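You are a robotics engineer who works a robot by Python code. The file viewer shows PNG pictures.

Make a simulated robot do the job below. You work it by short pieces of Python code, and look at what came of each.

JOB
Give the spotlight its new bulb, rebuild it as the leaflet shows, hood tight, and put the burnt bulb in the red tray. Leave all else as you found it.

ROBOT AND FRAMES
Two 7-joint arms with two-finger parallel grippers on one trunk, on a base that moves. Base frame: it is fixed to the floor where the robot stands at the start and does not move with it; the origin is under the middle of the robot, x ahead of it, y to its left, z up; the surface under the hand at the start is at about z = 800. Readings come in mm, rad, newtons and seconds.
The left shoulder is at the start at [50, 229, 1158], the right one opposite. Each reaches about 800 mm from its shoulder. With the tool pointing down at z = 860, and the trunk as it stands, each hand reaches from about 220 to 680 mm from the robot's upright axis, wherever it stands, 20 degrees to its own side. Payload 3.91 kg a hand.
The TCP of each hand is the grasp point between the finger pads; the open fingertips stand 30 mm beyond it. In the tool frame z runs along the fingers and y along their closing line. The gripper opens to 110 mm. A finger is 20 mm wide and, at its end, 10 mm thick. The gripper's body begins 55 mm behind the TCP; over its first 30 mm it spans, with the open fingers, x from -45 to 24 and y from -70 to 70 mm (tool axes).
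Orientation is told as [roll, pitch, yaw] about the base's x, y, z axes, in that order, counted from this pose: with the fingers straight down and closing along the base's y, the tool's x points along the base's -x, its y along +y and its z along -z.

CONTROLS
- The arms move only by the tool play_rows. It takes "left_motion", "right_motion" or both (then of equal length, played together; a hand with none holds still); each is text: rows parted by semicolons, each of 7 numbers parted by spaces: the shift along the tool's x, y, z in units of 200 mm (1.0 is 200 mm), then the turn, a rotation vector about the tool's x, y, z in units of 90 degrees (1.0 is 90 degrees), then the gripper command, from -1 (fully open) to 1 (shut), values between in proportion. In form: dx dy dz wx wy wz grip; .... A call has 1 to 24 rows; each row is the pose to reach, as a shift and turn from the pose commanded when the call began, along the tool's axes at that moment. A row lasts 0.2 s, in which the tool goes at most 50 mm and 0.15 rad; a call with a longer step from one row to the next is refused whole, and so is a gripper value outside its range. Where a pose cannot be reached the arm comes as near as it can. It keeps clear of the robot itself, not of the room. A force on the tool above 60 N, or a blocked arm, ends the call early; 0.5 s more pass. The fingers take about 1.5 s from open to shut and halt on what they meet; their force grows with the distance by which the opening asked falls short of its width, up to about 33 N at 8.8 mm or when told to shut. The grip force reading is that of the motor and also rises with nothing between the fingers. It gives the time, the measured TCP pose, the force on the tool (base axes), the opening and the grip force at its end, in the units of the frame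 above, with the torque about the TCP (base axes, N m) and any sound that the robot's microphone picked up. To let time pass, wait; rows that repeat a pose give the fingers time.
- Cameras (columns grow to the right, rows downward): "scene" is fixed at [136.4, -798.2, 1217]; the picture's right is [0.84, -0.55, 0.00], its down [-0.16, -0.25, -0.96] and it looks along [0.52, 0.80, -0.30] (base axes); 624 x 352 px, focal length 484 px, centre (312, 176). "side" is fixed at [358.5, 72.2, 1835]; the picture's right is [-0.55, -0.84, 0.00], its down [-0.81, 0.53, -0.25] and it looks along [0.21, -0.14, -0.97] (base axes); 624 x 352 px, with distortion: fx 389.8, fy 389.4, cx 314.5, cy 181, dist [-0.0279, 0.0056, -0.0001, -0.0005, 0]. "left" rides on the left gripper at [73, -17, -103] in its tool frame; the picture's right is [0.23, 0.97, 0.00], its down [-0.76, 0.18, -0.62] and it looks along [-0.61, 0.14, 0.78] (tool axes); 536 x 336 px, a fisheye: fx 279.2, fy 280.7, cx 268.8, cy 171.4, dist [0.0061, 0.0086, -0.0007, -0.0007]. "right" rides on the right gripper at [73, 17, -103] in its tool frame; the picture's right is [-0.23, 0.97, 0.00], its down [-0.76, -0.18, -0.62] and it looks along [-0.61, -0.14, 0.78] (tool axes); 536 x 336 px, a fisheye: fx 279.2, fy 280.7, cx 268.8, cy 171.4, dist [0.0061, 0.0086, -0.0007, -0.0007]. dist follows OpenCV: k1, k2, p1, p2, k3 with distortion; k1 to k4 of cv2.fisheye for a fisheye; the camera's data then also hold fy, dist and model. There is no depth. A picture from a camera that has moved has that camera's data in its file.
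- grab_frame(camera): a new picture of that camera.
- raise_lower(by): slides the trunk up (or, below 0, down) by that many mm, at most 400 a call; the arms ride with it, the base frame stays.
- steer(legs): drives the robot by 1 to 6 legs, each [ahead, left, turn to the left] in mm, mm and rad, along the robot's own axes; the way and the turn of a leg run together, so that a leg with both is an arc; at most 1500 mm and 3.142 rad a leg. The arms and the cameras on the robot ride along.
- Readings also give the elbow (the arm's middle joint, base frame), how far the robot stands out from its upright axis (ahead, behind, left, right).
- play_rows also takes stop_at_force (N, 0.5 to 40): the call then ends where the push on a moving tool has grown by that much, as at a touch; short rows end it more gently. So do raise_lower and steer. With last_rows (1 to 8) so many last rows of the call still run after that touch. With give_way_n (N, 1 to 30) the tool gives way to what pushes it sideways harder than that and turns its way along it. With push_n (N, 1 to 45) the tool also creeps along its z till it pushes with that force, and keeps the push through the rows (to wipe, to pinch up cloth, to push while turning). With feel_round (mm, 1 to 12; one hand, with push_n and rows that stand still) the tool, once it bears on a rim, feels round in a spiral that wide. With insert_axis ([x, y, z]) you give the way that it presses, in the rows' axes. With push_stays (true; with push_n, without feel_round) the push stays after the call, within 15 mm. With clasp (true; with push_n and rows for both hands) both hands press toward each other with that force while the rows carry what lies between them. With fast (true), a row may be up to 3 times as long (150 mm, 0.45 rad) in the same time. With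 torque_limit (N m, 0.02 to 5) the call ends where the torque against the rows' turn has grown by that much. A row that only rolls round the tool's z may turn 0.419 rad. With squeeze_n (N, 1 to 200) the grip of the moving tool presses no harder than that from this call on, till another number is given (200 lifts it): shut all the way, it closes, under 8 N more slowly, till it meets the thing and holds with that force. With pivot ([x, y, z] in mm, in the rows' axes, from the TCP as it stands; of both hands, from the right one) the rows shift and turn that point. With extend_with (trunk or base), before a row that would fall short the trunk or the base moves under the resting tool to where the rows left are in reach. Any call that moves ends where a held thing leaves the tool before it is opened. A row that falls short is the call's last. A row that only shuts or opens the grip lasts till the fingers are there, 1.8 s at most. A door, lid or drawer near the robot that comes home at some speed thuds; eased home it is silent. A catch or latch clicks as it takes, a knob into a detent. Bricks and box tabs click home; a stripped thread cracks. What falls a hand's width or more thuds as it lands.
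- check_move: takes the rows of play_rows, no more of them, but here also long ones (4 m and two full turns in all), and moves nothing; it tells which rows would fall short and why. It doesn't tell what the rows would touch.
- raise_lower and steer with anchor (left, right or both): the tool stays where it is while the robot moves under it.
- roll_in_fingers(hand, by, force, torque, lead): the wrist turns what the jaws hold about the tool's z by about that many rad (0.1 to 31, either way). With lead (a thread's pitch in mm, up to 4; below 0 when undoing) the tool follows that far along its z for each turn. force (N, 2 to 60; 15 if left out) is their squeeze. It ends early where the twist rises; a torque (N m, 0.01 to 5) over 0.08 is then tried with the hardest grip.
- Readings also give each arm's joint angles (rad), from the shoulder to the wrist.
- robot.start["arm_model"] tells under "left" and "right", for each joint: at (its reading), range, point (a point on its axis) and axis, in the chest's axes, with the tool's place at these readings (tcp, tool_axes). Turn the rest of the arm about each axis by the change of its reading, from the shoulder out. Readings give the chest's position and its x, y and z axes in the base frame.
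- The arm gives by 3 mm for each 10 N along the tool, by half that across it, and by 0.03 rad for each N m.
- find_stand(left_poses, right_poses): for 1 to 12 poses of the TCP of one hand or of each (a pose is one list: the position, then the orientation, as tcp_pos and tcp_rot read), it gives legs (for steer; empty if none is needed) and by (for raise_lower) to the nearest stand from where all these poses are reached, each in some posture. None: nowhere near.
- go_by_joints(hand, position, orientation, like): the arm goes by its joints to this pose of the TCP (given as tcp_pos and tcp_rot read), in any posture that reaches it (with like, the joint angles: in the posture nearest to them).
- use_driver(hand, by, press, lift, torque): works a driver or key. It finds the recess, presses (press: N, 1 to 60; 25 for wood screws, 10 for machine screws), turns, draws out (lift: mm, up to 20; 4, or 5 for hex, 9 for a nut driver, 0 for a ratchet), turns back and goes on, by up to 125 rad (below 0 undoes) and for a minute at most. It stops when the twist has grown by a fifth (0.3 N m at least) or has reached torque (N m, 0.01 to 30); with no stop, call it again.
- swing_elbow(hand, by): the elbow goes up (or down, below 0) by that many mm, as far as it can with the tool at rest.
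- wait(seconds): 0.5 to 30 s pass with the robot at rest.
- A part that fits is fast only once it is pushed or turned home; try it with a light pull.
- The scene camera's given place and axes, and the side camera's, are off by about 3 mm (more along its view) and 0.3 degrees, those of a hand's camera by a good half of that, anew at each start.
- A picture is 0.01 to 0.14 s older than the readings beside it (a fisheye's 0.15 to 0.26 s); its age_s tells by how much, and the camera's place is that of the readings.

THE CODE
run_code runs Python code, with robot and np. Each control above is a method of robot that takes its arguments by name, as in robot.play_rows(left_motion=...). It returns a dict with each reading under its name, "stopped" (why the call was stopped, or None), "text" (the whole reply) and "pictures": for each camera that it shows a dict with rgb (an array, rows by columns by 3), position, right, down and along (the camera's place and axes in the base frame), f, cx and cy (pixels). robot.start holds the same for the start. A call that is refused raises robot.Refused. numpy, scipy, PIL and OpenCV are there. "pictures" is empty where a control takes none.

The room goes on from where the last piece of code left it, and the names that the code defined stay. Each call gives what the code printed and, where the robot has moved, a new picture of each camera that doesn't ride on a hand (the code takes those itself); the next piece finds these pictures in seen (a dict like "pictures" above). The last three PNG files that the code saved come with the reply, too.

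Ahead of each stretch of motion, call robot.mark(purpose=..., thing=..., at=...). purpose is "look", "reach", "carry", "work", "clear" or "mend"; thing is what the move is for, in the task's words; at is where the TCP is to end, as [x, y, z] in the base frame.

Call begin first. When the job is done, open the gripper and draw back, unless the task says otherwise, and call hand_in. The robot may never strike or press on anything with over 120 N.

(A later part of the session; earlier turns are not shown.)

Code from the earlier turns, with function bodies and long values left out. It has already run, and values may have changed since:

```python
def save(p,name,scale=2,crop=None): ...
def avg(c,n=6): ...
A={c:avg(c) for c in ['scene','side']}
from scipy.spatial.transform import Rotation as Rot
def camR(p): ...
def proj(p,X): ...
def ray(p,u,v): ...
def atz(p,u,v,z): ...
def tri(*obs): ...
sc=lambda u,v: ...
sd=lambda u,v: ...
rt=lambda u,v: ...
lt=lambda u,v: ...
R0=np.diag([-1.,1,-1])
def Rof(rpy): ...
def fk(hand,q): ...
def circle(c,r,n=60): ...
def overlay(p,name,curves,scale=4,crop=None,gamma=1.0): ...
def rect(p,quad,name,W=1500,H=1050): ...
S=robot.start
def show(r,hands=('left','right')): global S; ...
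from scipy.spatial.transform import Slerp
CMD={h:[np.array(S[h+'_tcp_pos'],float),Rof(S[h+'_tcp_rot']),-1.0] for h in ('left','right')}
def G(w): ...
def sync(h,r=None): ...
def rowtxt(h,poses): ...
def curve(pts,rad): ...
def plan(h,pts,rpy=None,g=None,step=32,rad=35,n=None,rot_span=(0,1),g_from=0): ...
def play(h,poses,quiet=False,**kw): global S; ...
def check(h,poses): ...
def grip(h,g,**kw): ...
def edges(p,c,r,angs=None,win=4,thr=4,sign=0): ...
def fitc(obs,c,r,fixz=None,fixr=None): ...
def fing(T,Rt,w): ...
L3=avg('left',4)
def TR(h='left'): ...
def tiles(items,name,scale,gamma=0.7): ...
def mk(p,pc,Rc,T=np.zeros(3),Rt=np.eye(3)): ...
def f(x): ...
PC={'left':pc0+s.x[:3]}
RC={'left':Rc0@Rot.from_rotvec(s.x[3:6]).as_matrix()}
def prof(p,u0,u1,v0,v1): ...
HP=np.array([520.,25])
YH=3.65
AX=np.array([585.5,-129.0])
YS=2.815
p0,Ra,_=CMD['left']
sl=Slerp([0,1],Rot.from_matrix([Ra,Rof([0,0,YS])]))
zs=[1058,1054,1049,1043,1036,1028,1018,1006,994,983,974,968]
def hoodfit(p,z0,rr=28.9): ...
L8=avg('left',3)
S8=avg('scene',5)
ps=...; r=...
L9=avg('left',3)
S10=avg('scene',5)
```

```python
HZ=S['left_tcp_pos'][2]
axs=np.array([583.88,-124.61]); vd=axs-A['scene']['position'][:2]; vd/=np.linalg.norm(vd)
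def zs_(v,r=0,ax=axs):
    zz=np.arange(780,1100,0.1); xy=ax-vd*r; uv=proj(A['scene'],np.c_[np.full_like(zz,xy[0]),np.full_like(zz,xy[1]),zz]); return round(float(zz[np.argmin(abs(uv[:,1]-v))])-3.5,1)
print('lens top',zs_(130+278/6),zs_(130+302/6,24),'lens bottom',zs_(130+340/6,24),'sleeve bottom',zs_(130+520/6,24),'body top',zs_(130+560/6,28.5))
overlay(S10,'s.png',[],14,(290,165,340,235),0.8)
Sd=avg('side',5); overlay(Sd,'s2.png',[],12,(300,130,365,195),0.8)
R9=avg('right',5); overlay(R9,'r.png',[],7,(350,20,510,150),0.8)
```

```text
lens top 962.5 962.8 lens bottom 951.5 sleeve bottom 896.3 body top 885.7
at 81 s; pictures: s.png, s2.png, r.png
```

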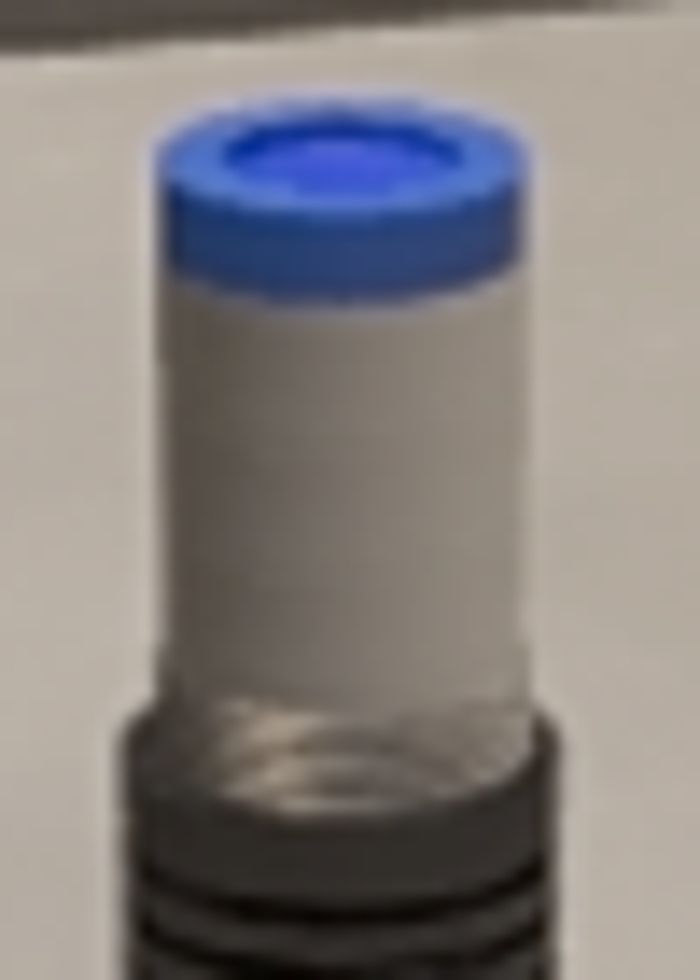

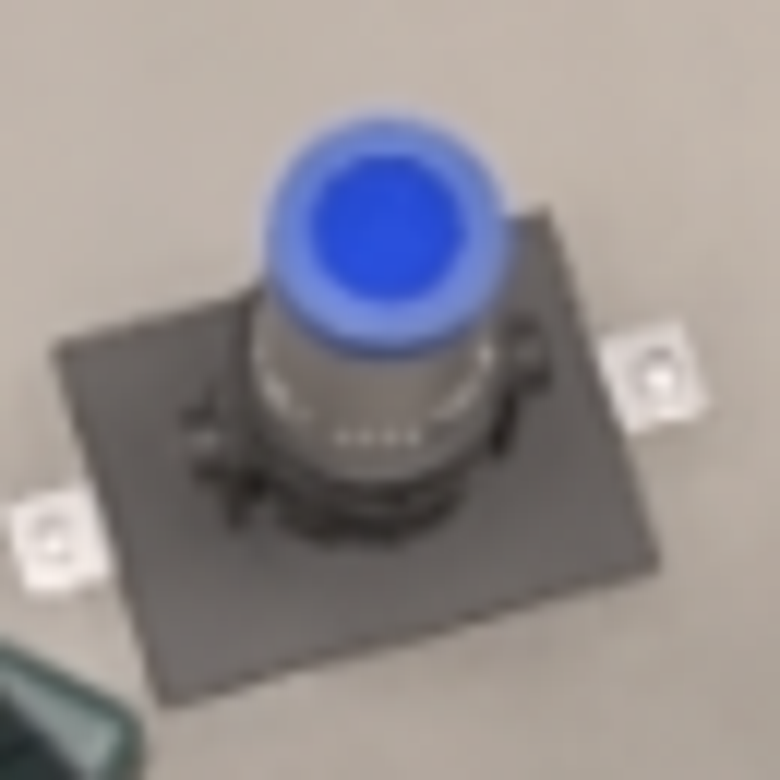

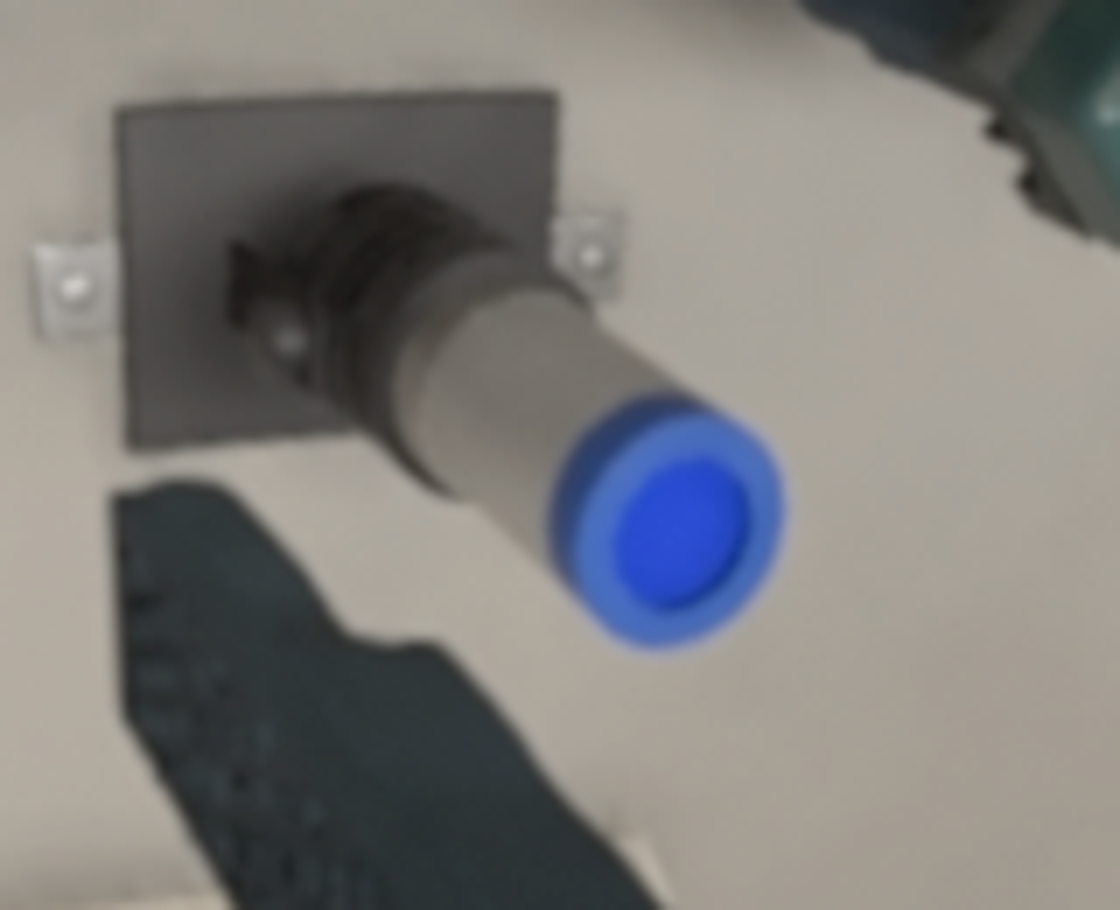

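```python
CMD['left']=[np.array([*HP,HZ+0.3]),Rof([0,0,YH]),1.0]
robot.mark(purpose='clear',thing='hood',at=[*HP,940])
r=grip('left',G(70),quiet=True)
robot.mark(purpose='reach',thing='blue lens',at=[*AX,982])
r=play('left',plan('left',[[*HP,1010],[*AX,1018],[*AX,982]],[0,0,YS],G(70),step=36,rad=[65,25],rot_span=(0.15,0.95)))
L10=avg('left',3); S11=avg('scene',5); print(hoodfit(L10,-19,23.6))
overlay(L10,'l.png',[],2.2,None,0.7); overlay(S11,'s.png',[],12,(280,150,350,225),0.7)
```

```text
time: 84.3
left_tcp_pos: [586.5, -130.7, 981.0]
left_tcp_rot: [-0.001, 0.002, 2.817]
left_ft_force: [-0.6, 0.0, 0.5]
left_ft_torque: [0.01, 0.02, 0.01]
left_gripper_width: 69.7
left_grip_force: 0.0
left_joint angles: [1.529, 0.426, -1.487, 1.574, -1.613, 1.639, 1.065]
left_elbow: [511.5, 161.1, 1150.5]
left joints allow a turn about the tool's z of: [4.014, -1.92]
robot x, y, heading: [98.0, -83.4, -0.242]
chest position: [99.2, -86.3, 1163.9]
(array([  2.5 ,  -1.49, -20.23,  23.6 ]), 0.11, 122)
at 84 s; pictures: scene, side, l.png, s.png
```

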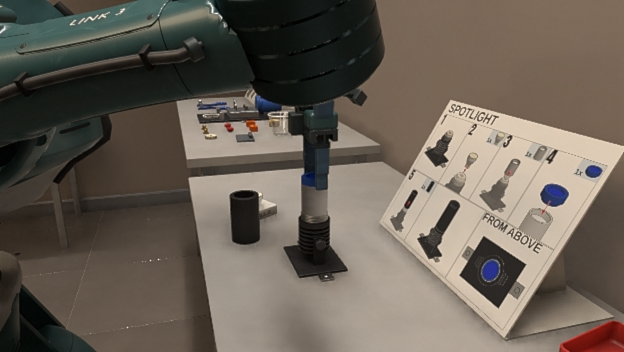

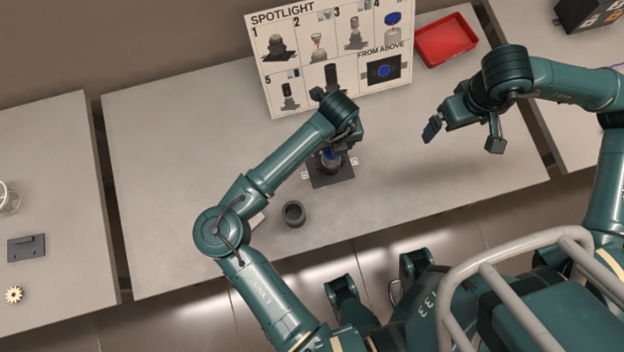

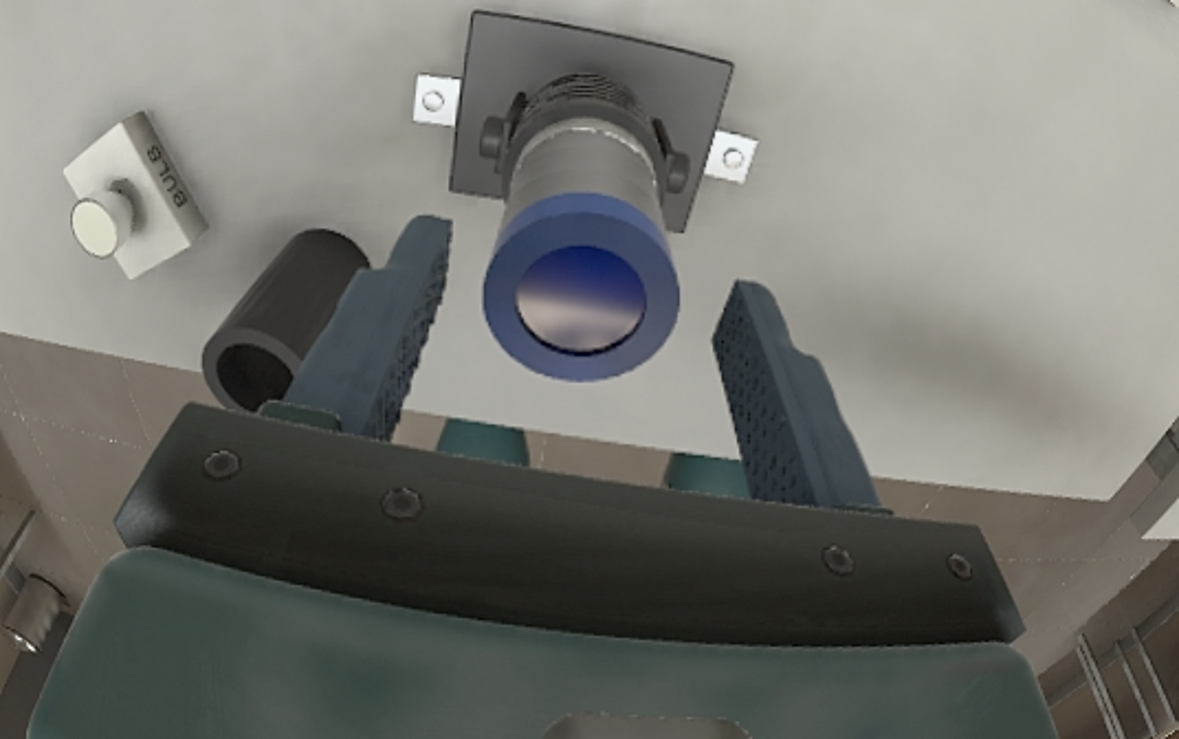

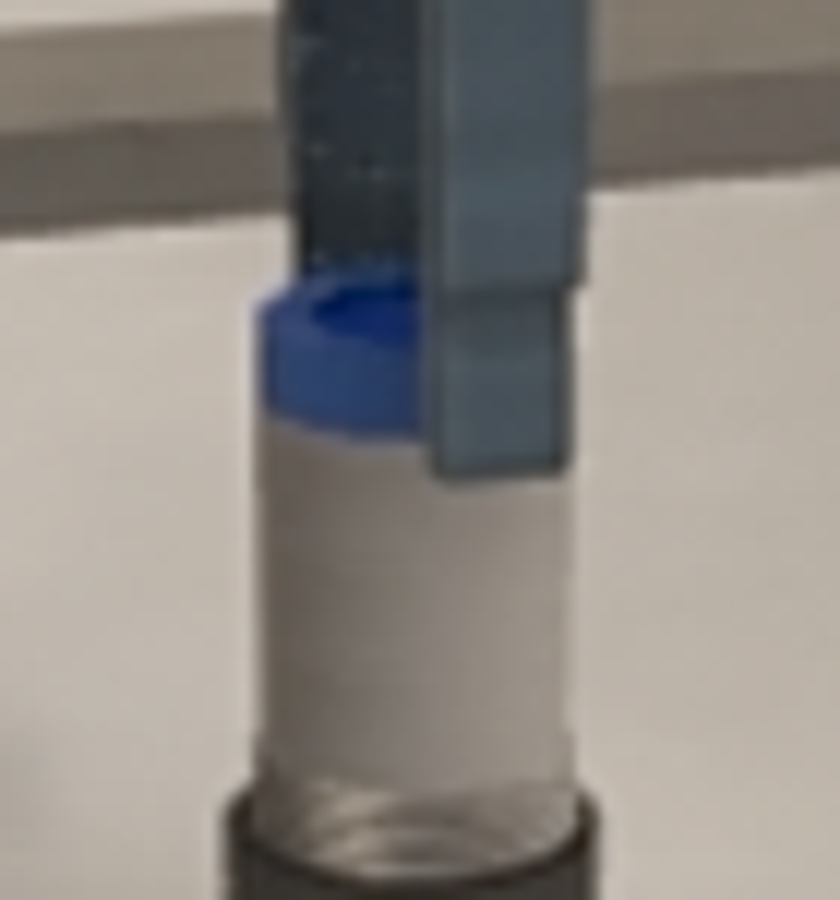

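```python
def vedges(p,v0,v1,u0,u1,ch=0):
    pr=(np.array(p['rgb'],float)[v0:v1,u0:u1,ch]).mean(0); d=np.diff(pr); out=[]
    n=len(d)
    for a,b in((0,n//3),(2*n//3,n)):
        i=a+np.argmax(abs(d[a:b])); w=abs(d[i-1:i+2])*(np.sign(d[i-1:i+2])==np.sign(d[i])); out.append(u0+1+(w@np.arange(i-1,i+2))/w.sum())
    return np.array(out),out[1]-out[0],(out[0]+out[1])/2
print('hood',vedges(A['scene'],177,183,290,338),'lens',vedges(S10,177,183,290,338),'body',vedges(S10,218,223,290,338))
def toolcam(p,h='left'): return mk(p,PC[h],RC[h],np.zeros(3),R0)
q=toolcam(L10)
for z in(-18,-19,-20,-21,-22):
    E=edges(q,np.array([2.5,-1.5,-20.2]),23.6,win=2,thr=1.5); print(z,fitc([(q,E)],[2,-1,z],23.6,fixz=z))
for z in(804,806): print((atz(q,433/2.2,100/2.2,z-981)+atz(q,733/2.2,157/2.2,z-981))/2,np.linalg.norm(atz(q,433/2.2,100/2.2,z-981)-atz(q,733/2.2,157/2.2,z-981)))
print(zs_(189.8,38),zs_(189.8,43))
overlay(q,'l.png',[circle([2,-1.5,-19.5],23.5),circle([2,-1.5,-30.5],23.5),circle([2,-1.5,-85],23.5),circle([2,-1.5,-96],28.9)],6,(190,20,350,190),0.7)
```

```text
hood (array([298.38, 330.62]), np.float64(32.243743993601754), np.float64(314.50297272369596)) lens (array([301.34, 327.54]), np.float64(26.198361568440305), np.float64(314.44338775834836)) body (array([298.48, 329.94]), np.float64(31.45983398611355), np.float64(314.21314870037384))
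-18 (array([  1.16,  -1.76, -18.  ,  23.19]), 0.14, 74)
-19 (array([  1.77,  -1.64, -19.  ,  23.38]), 0.14, 74)
-20 (array([  2.38,  -1.52, -20.  ,  23.57]), 0.14, 74)
-21 (array([  2.99,  -1.4 , -21.  ,  23.76]), 0.14, 74)
-22 (array([  3.59,  -1.27, -22.  ,  23.95]), 0.14, 74)
[   1.53   -1.82 -177.  ] 143.59173324046958
[   1.     -1.92 -175.  ] 142.56972816306487
950.6 952.3
at 84 s; pictures: l.png
```

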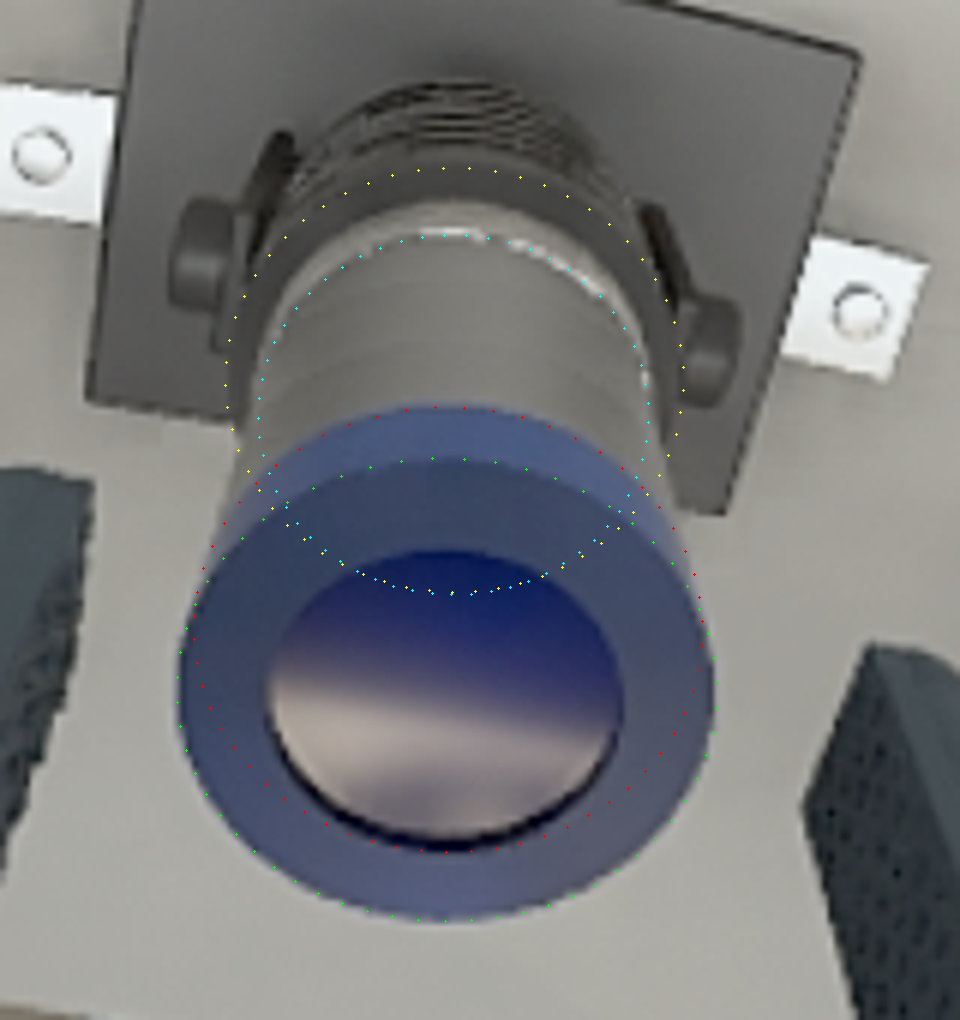

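```python
def Rz(a): return np.array([[np.cos(a),-np.sin(a)],[np.sin(a),np.cos(a)]])
def anchor(h,xy,off,yaw):
    # the thing at xy is seen at 'off' (yaw frame) from the tool: restate my idea of the commanded place
    CMD[h][0][:2]=np.array(xy)-Rz(yaw)@np.array(off[:2])
anchor('left',AX,[1.9,-1.6],YS)
RS=Rof([0,0,YS])
r=play('left',[(np.array([*AX,982]),RS,G(56)),(np.array([*AX,982]),RS,1.0)],squeeze_n=14)
print(hoodfit(avg('left',2),-19.5,23.5)); LZ=S['left_tcp_pos'][2]
robot.mark(purpose='carry',thing='blue lens',at=[700,20,837])
r=play('left',plan('left',[[*AX,1000]],n=4),stop_at_force=8)
L11=avg('left',3); S12=avg('scene',5); print(hoodfit(L11,-19.5,23.5))
overlay(L11,'l.png',[],2.2,None,0.7); overlay(S12,'s.png',[],12,(280,140,350,225),0.7)
```

```text
time: 85.9
left_tcp_pos: [584.5, -126.9, 981.3]
left_tcp_rot: [-0.001, 0.002, 2.817]
left_ft_force: [0.6, -0.1, 0.8]
left_ft_torque: [0.0, 0.02, 0.02]
left_gripper_width: 46.2
left_grip_force: 11.7
left_joint angles: [1.527, 0.438, -1.485, 1.588, -1.613, 1.639, 1.068]
left_elbow: [510.3, 167.4, 1153.5]
left joints allow a turn about the tool's z of: [4.014, -1.92]
robot x, y, heading: [98.0, -83.4, -0.242]
chest position: [99.2, -86.3, 1163.9]
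(array([  0.32,   0.37, -18.58,  23.5 ]), 0.13, 117)
time: 87.1
left_tcp_pos: [583.3, -127.8, 1000.4]
left_tcp_rot: [-0.001, 0.002, 2.817]
left_ft_force: [-0.8, -0.5, -0.7]
left_ft_torque: [-0.05, -0.01, -0.02]
left_gripper_width: 46.2
left_grip_force: 12.2
left_joint angles: [1.557, 0.436, -1.466, 1.59, -1.585, 1.67, 1.072]
left_elbow: [513.7, 163.6, 1157.6]
left joints allow a turn about the tool's z of: [4.014, -1.92]
robot x, y, heading: [98.0, -83.4, -0.242]
chest position: [99.2, -86.3, 1163.9]
(array([  0.32,   0.37, -18.58,  23.5 ]), 0.14, 112)
at 87 s; pictures: scene, side, l.png, s.png
```

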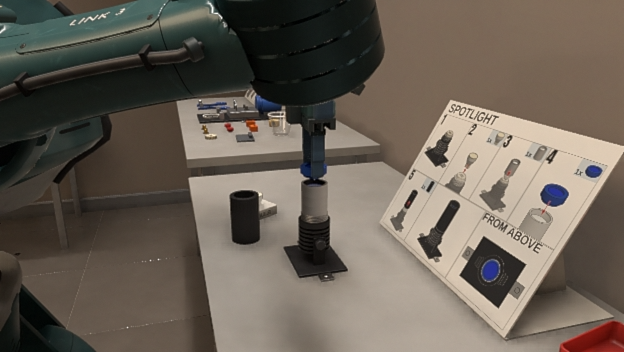

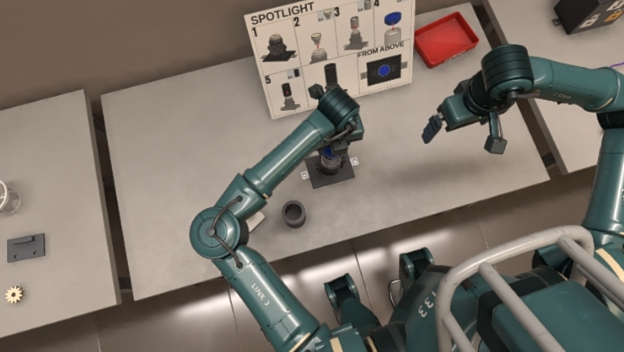

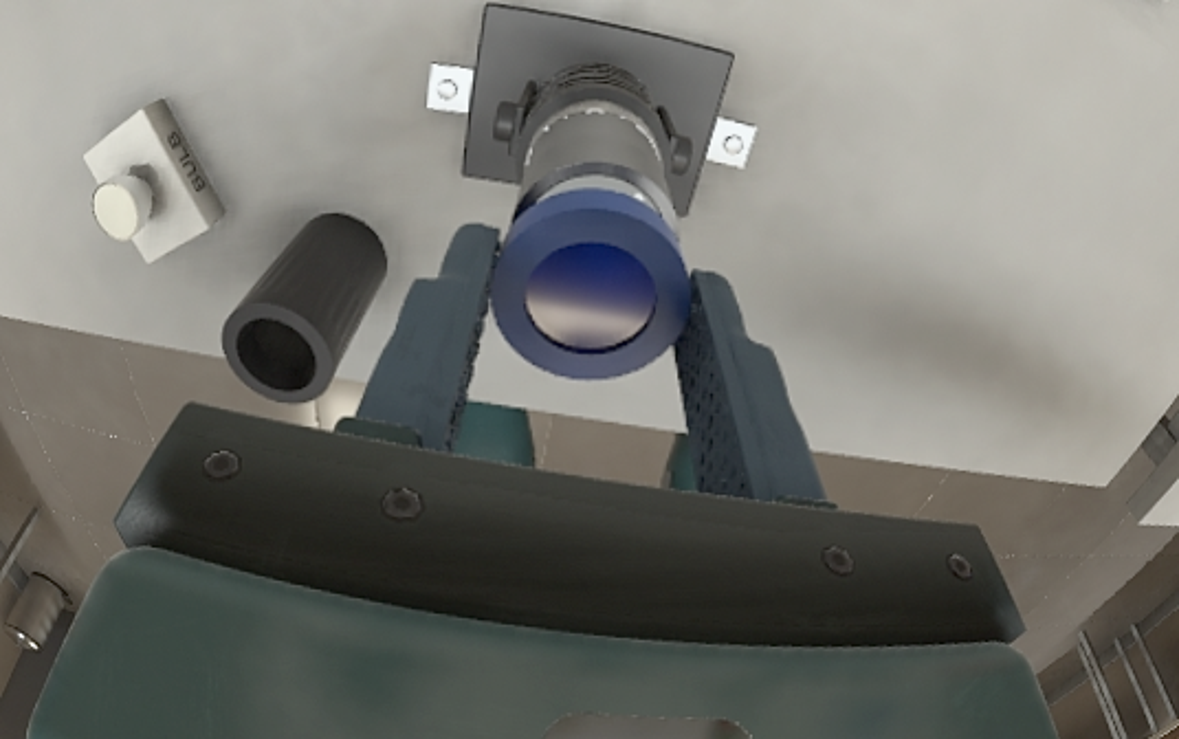

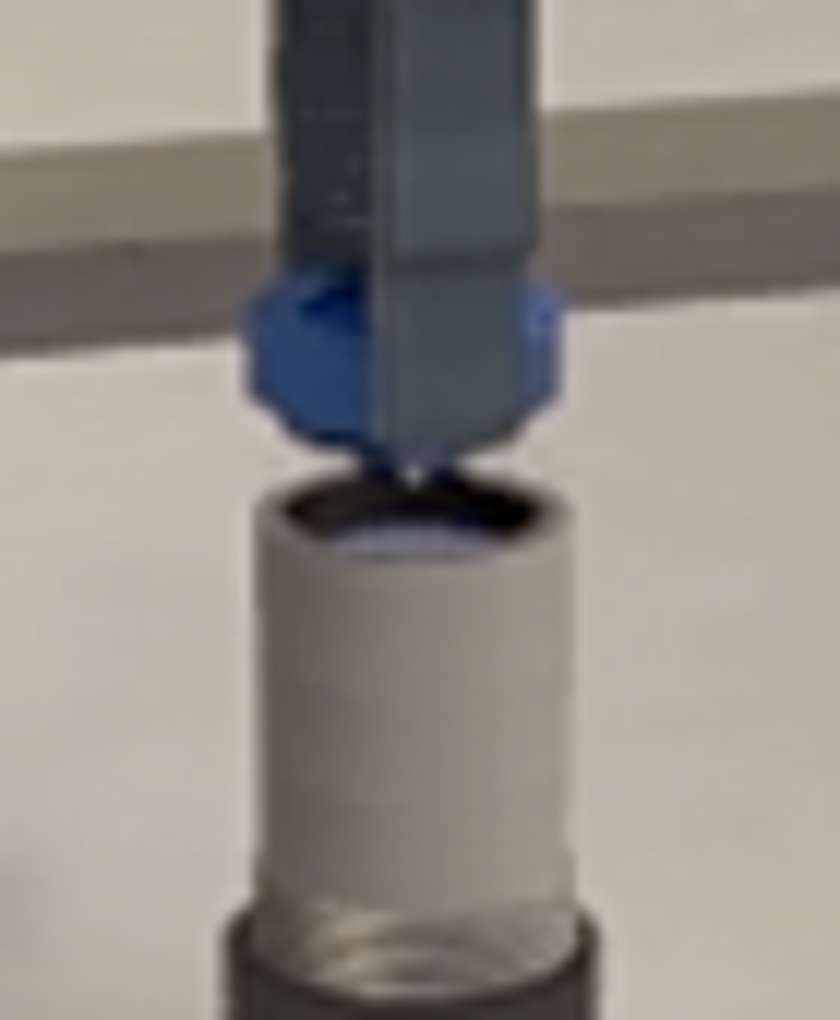

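```python
LP=np.array([690.,15]); SP=np.array([610.,15])
r=play('left',plan('left',[[*(AX+[3,4]),1012],[*LP,1005],[*LP,848]],step=36,rad=[10,70]))
if not r['stopped']:
    r=play('left',plan('left',[[*LP,829]],n=6),stop_at_force=2.5)
LPZ=S['left_tcp_pos'][2]
L12=avg('left',3); print(hoodfit(L12,-19.5,23.5))
overlay(L12,'l.png',[],2.2,None,0.7)
```

```text
time: 89.7
left_tcp_pos: [688.8, 17.6, 847.8]
left_tcp_rot: [-0.001, 0.004, 2.815]
left_ft_force: [-0.6, 0.3, 0.8]
left_ft_torque: [0.02, 0.02, -0.01]
left_gripper_width: 46.2
left_grip_force: 11.8
left_joint angles: [1.3, 0.661, -1.531, 1.286, -1.745, 1.388, 0.557]
left_elbow: [483.9, 232.1, 1094.8]
left joints allow a turn about the tool's z of: [3.491, -2.443]
robot x, y, heading: [98.0, -83.4, -0.242]
chest position: [99.3, -86.3, 1163.9]
time: 91.3
left_tcp_pos: [689.0, 18.7, 836.1]
left_tcp_rot: [-0.001, 0.004, 2.815]
left_ft_force: [-0.4, -0.8, -0.2]
left_ft_torque: [-0.03, 0.0, -0.02]
left_gripper_width: 46.2
left_grip_force: 11.8
left_joint angles: [1.281, 0.653, -1.536, 1.269, -1.754, 1.368, 0.553]
left_elbow: [485.9, 229.9, 1089.9]
left joints allow a turn about the tool's z of: [3.491, -2.443]
robot x, y, heading: [98.0, -83.5, -0.242]
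chest position: [99.2, -86.4, 1163.9]
stopped in row 5 (left hand): the force on the tool changed by as much as was asked; the commanded pose now lies on the row's line, as far along as the tool got
(array([  0.06,   0.3 , -18.14,  23.5 ]), 0.15, 114)
at 91 s; pictures: scene, side, l.png
```

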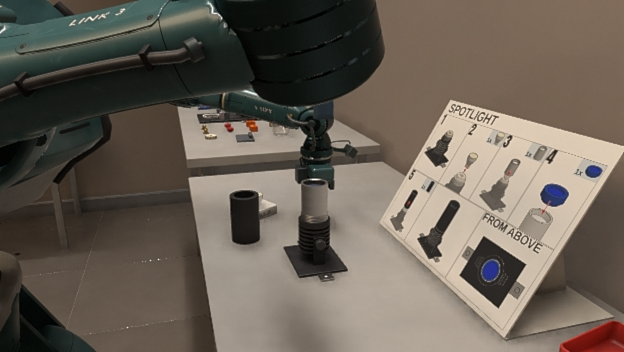

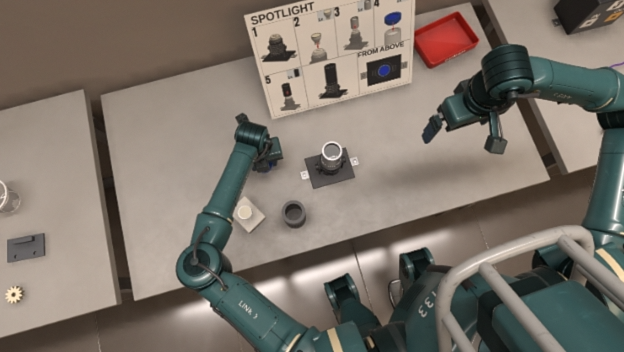

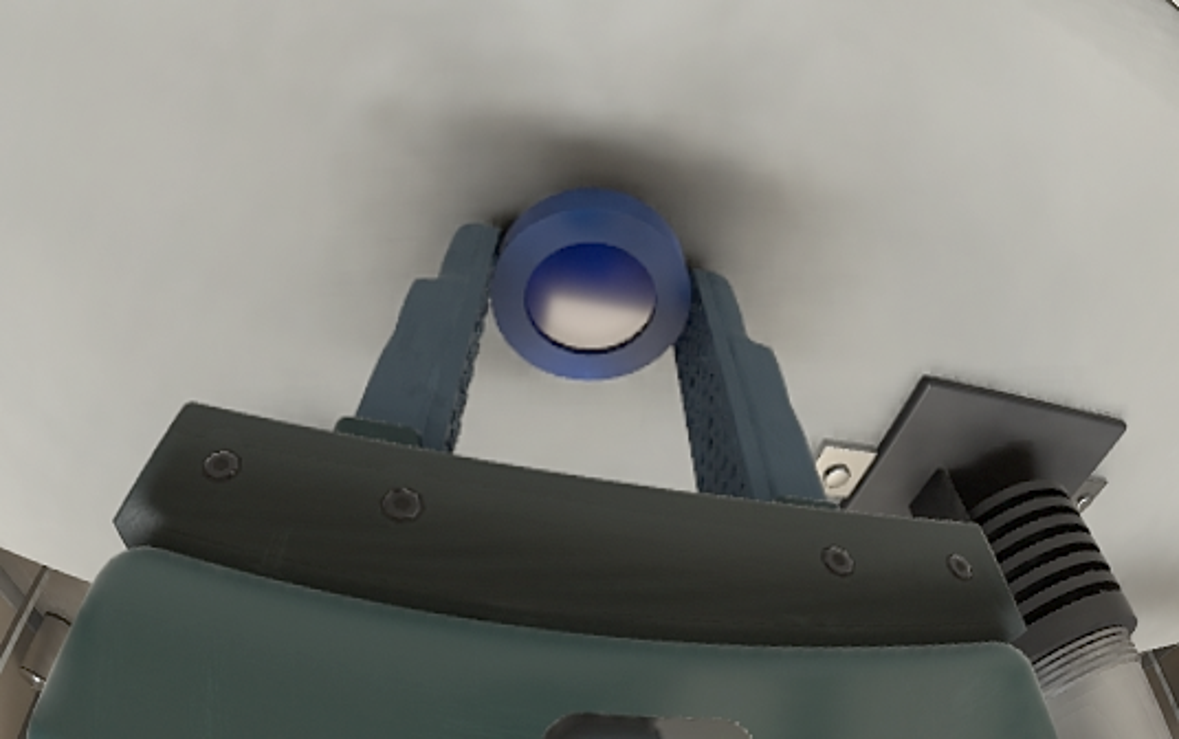

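```python
AX=np.array([585.0,-128.0]); LP=np.array([688.9,18.0])
CMD['left']=[np.array([688.8,17.5,LPZ+0.3]),RS,1.0]
robot.mark(purpose='clear',thing='blue lens',at=[*LP,900])
r=grip('left',G(62),quiet=True)
robot.mark(purpose='reach',thing='grey sleeve',at=[*AX,946])
r=play('left',plan('left',[[*LP,1000],[*AX,1010],[*AX,946]],None,G(64),step=36,rad=[70,24]))
L13=avg('left',3); S13=avg('scene',3); x=hoodfit(L13,5,23.5); print(x)
overlay(toolcam(L13),'l.png',[circle(x[0][:3],23.5)],2.2,None,0.7)
```

```text
time: 94.8
left_tcp_pos: [587.6, -130.7, 946.3]
left_tcp_rot: [-0.001, 0.002, 2.817]
left_ft_force: [0.1, -0.9, -0.8]
left_ft_torque: [-0.02, 0.0, 0.05]
left_gripper_width: 62.0
left_grip_force: 0.0
left_joint angles: [1.44, 0.426, -1.482, 1.567, -1.693, 1.607, 1.054]
left_elbow: [508.2, 159.6, 1126.8]
left joints allow a turn about the tool's z of: [4.014, -1.92]
robot x, y, heading: [98.0, -83.4, -0.242]
chest position: [99.3, -86.3, 1163.9]
(array([ 4.67,  1.67, -2.55, 23.5 ]), 0.74, 68)
at 95 s; pictures: scene, side, l.png
```

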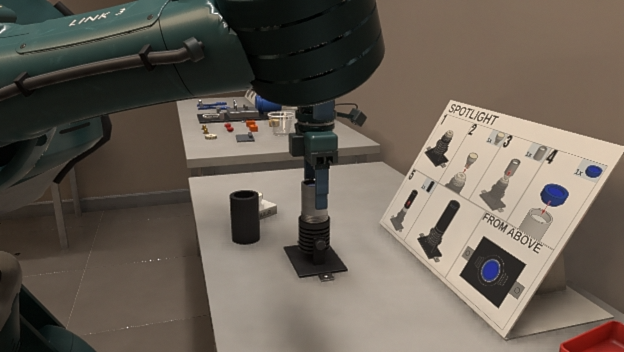

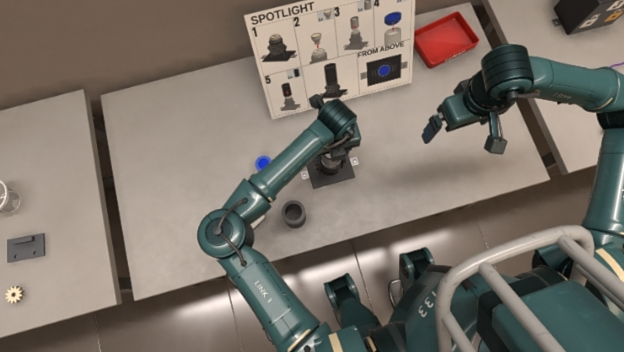

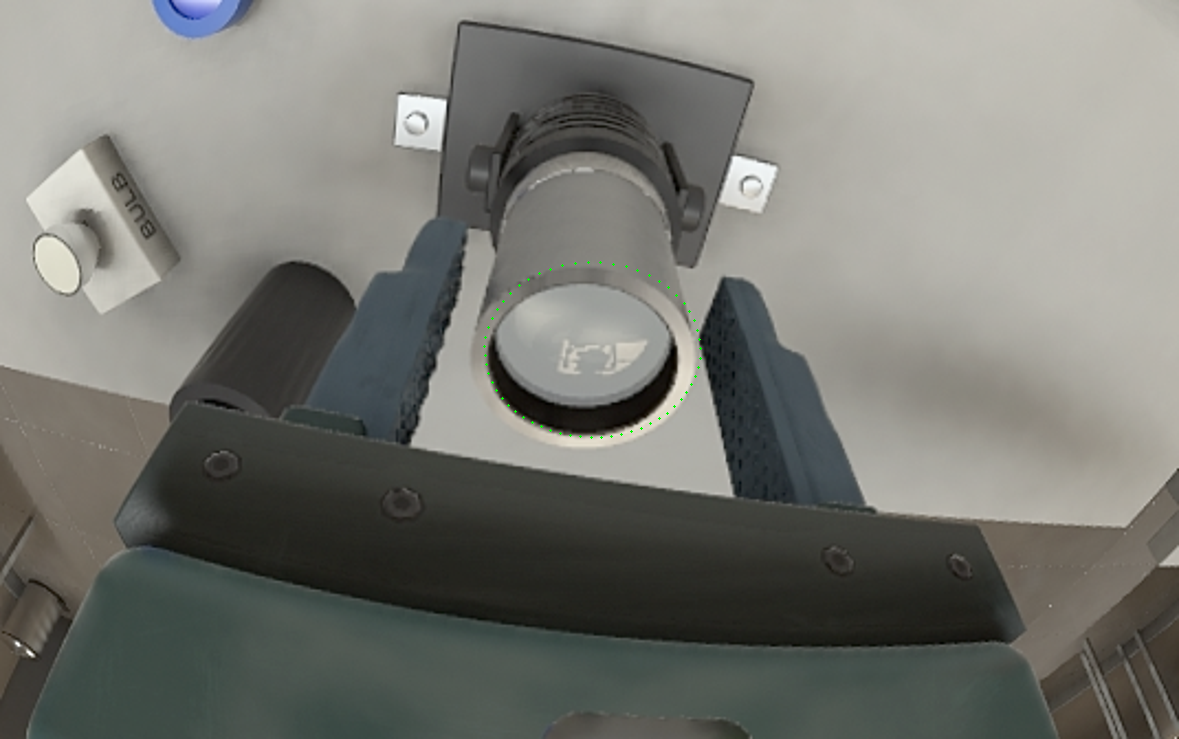

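```python
q=toolcam(L13)
m=np.array([(472,355),(699,355),(585,447),(585,265)])/2.2
x,_,_=fitc([(q,m)],[0,0,5],23.5,fixr=23.5); print(x)
E=edges(q,x[:3],23.5,win=2,thr=1.5); x,e,n=fitc([(q,E)],x[:3],23.5,fixr=23.5); print(x,e,n)
E=edges(q,x[:3],19.7,win=2,thr=1.5); print(fitc([(q,E)],x[:3],19.7,fixz=x[2]))
z=803-946.3; print((atz(q,416/2.2,122/2.2,z)+atz(q,751/2.2,186/2.2,z))/2,np.linalg.norm(atz(q,416/2.2,122/2.2,z)-atz(q,751/2.2,186/2.2,z)), atz(q,416/2.2,122/2.2,z)-atz(q,751/2.2,186/2.2,z))
print(fk('left',S['left_joint angles'])[0]@np.array(S['chest axes'])+S['chest position'])
```

```text
[ 2.45 -0.3   3.5  23.5 ]
[ 3.15 -0.65  3.18 23.5 ] 0.21 57
(array([ 3.15, -0.59,  3.18, 19.78]), 0.29, 71)
[   3.01   -0.59 -143.3 ] 144.3792961190966 [   3.45 -144.34    0.  ]
[ 586.86 -130.16  945.51]
at 95 s; pictures: none, as the robot has not moved
```

```python
anchor('left',AX,[2.0,-0.4],YS)
r=play('left',[(np.array([*AX,946]),RS,G(54)),(np.array([*AX,946]),RS,1.0)],squeeze_n=20)
def fkw(h='left'): return fk(h,S[h+'_joint angles'])[0]@np.array(S['chest axes'])+S['chest position']
def cfit(p,x0,rr,h='left',wins=(3,2,1.5),angs=None,thr=1.5,fixz=None):
    q=toolcam(p,h); x=np.array([*x0[:3],rr],float)
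    for w in wins:
        E=edges(q,x[:3],x[3],angs,win=w,thr=thr); x,e,n=fitc([(q,E)],x[:3],rr,fixr=None if fixz is not None else rr,fixz=fixz)
    return x,e,n
L14=avg('left',3); print(cfit(L14,[0.5,0,3.2],19.78),fkw()); SZ=S['left_tcp_pos'][2]
robot.mark(purpose='carry',thing='grey sleeve',at=[*SP,852])
r=play('left',plan('left',[[*AX,996]],n=7),stop_at_force=10)
L15=avg('left',3); S15=avg('scene',5); print(cfit(L15,[0.5,0,3.2],19.78),fkw())
overlay(L15,'l.png',[],2.2,None,0.7); overlay(S15,'s.png',[],10,(280,140,350,240),0.7)
```

```text
time: 95.9
left_tcp_pos: [583.9, -129.8, 944.7]
left_tcp_rot: [-0.001, 0.004, 2.815]
left_ft_force: [-0.6, -0.3, 0.4]
left_ft_torque: [-0.05, -0.03, 0.02]
left_gripper_width: 46.8
left_grip_force: 19.1
left_joint angles: [1.44, 0.435, -1.48, 1.583, -1.693, 1.606, 1.063]
left_elbow: [509.4, 163.3, 1127.9]
left joints allow a turn about the tool's z of: [4.014, -1.92]
robot x, y, heading: [98.0, -83.4, -0.242]
chest position: [99.2, -86.3, 1163.9]
(array([ 0.17,  0.31,  6.06, 19.78]), 0.26, 67) [ 584.8  -128.55  946.54]
time: 98.4
left_tcp_pos: [584.8, -126.8, 995.2]
left_tcp_rot: [-0.001, 0.004, 2.817]
left_ft_force: [-0.3, -0.5, -0.2]
left_ft_torque: [-0.04, -0.02, -0.01]
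left_gripper_width: 46.8
left_grip_force: 19.9
left_joint angles: [1.552, 0.436, -1.456, 1.59, -1.59, 1.677, 1.072]
left_elbow: [509.8, 162.6, 1155.2]
left joints allow a turn about the tool's z of: [4.014, -1.92]
robot x, y, heading: [98.1, -83.5, -0.242]
chest position: [98.6, -86.2, 1157.1]
(array([-0.09,  0.15,  6.52, 19.78]), 0.22, 66) [ 582.64 -127.84  995.52]
at 98 s; pictures: scene, side, l.png, s.png
```

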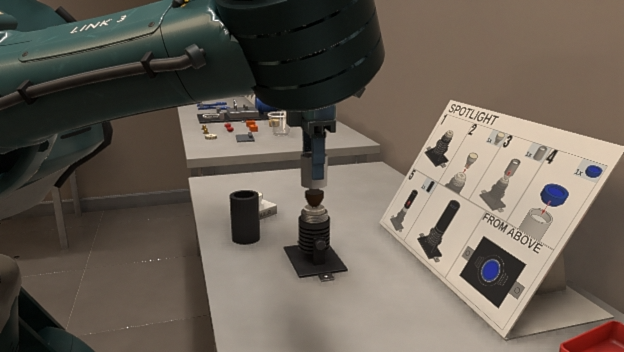

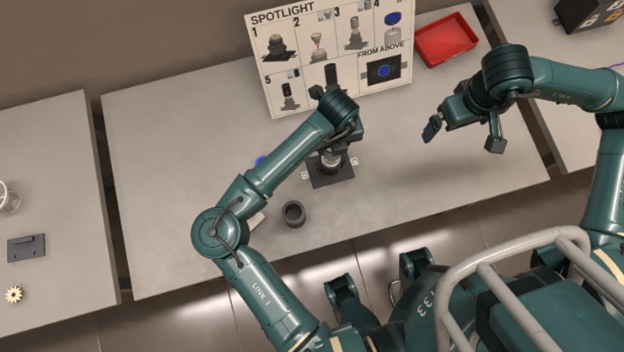

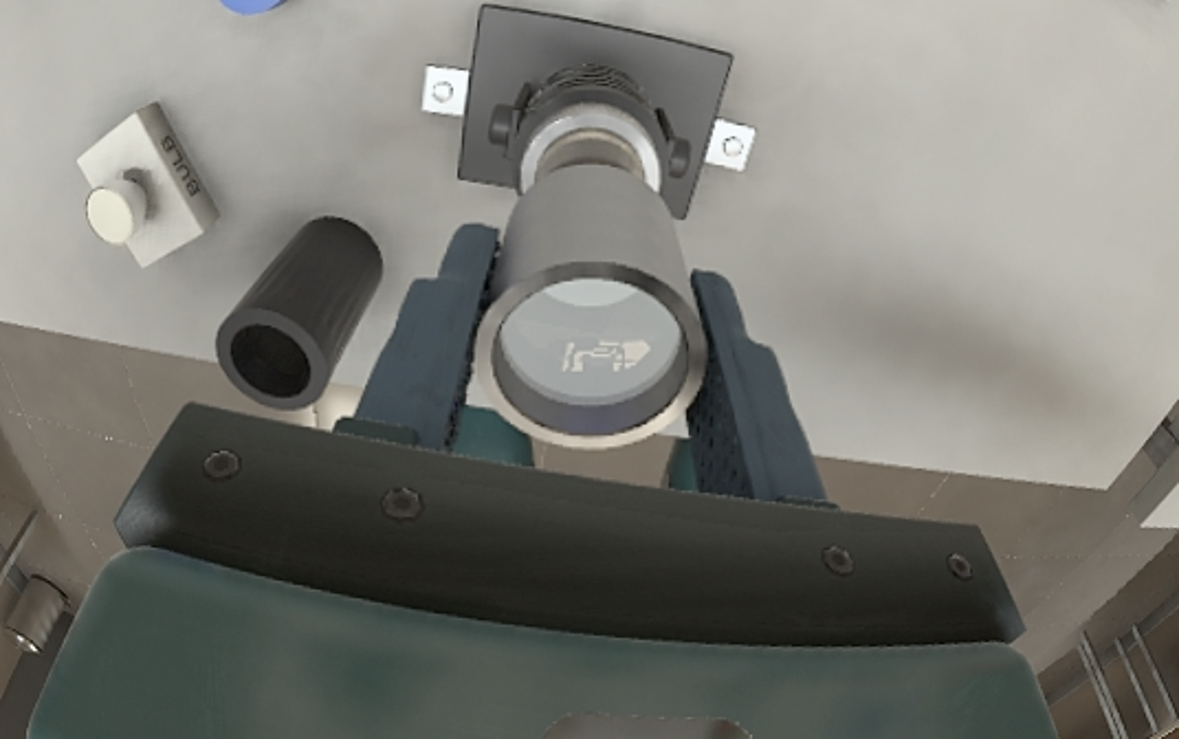

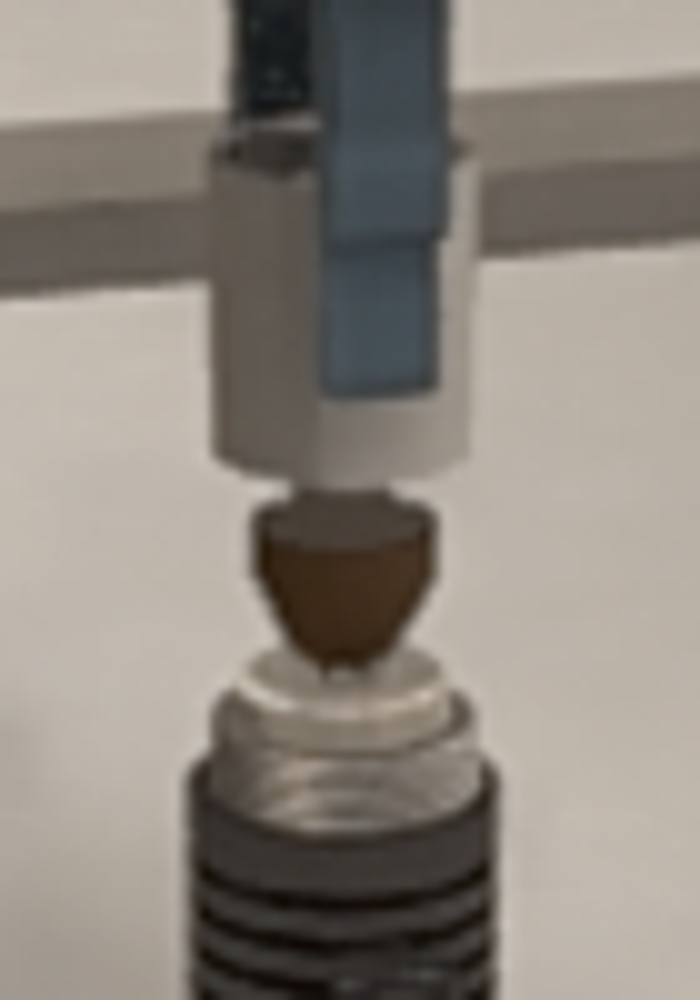

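```python
print('old bulb top',zs_(192),zs_(195,17),'rim low',zs_(197.5,0),'socket top',zs_(211,19.5),'neck top',zs_(215.3,24))
CMD['left'][0][:2]=[584.0,-127.3]
r=play('left',plan('left',[[586,-120,1003],[*SP,998],[*SP,861]],step=36,rad=[10,60]))
if not r['stopped']:
    r=play('left',plan('left',[[*SP,842]],n=6),stop_at_force=2.5)
SPZ=S['left_tcp_pos'][2]; print(fkw())
L16=avg('left',3); S16=avg('scene',5); D16=avg('side',5); print(cfit(L16,[0.5,0,5],19.78))
overlay(L16,'l.png',[],2.2,None,0.7); overlay(S16,'s.png',[],6,(200,130,370,290),0.7)
tiles([(L13,(5,55,85,145)),(L3,(445,45,525,135))],'b.png',9,1.0)
```

```text
old bulb top 933.5 933.9 rim low 923.2 socket top 905.1 neck top 898.9
time: 100.8
left_tcp_pos: [609.8, 14.2, 860.7]
left_tcp_rot: [-0.001, 0.004, 2.815]
left_ft_force: [0.1, 0.6, -0.8]
left_ft_torque: [0.01, 0.02, 0.02]
left_gripper_width: 46.8
left_grip_force: 19.1
left_joint angles: [1.288, 0.812, -1.529, 1.696, -1.789, 1.433, 0.815]
left_elbow: [465.7, 274.0, 1098.7]
left joints allow a turn about the tool's z of: [3.84, -2.269]
robot x, y, heading: [98.0, -83.4, -0.242]
chest position: [98.3, -86.1, 1157.6]
time: 102.5
left_tcp_pos: [609.8, 15.4, 848.1]
left_tcp_rot: [-0.001, 0.004, 2.815]
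left_ft_force: [-0.3, -0.6, 0.0]
left_ft_torque: [-0.01, 0.04, 0.0]
left_gripper_width: 46.8
left_grip_force: 19.0
left_joint angles: [1.269, 0.806, -1.536, 1.681, -1.805, 1.41, 0.81]
left_elbow: [467.4, 273.0, 1090.4]
left joints allow a turn about the tool's z of: [3.84, -2.269]
robot x, y, heading: [98.0, -83.5, -0.242]
chest position: [98.2, -86.2, 1157.6]
stopped in row 6 (left hand): the force on the tool changed by as much as was asked; the commanded pose now lies on the row's line, as far along as the tool got
[609.2   13.93 848.46]
(array([ 0.11,  0.33,  6.08, 19.78]), 0.23, 68)
at 102 s; pictures: scene, side, l.png, s.png, b.png
```

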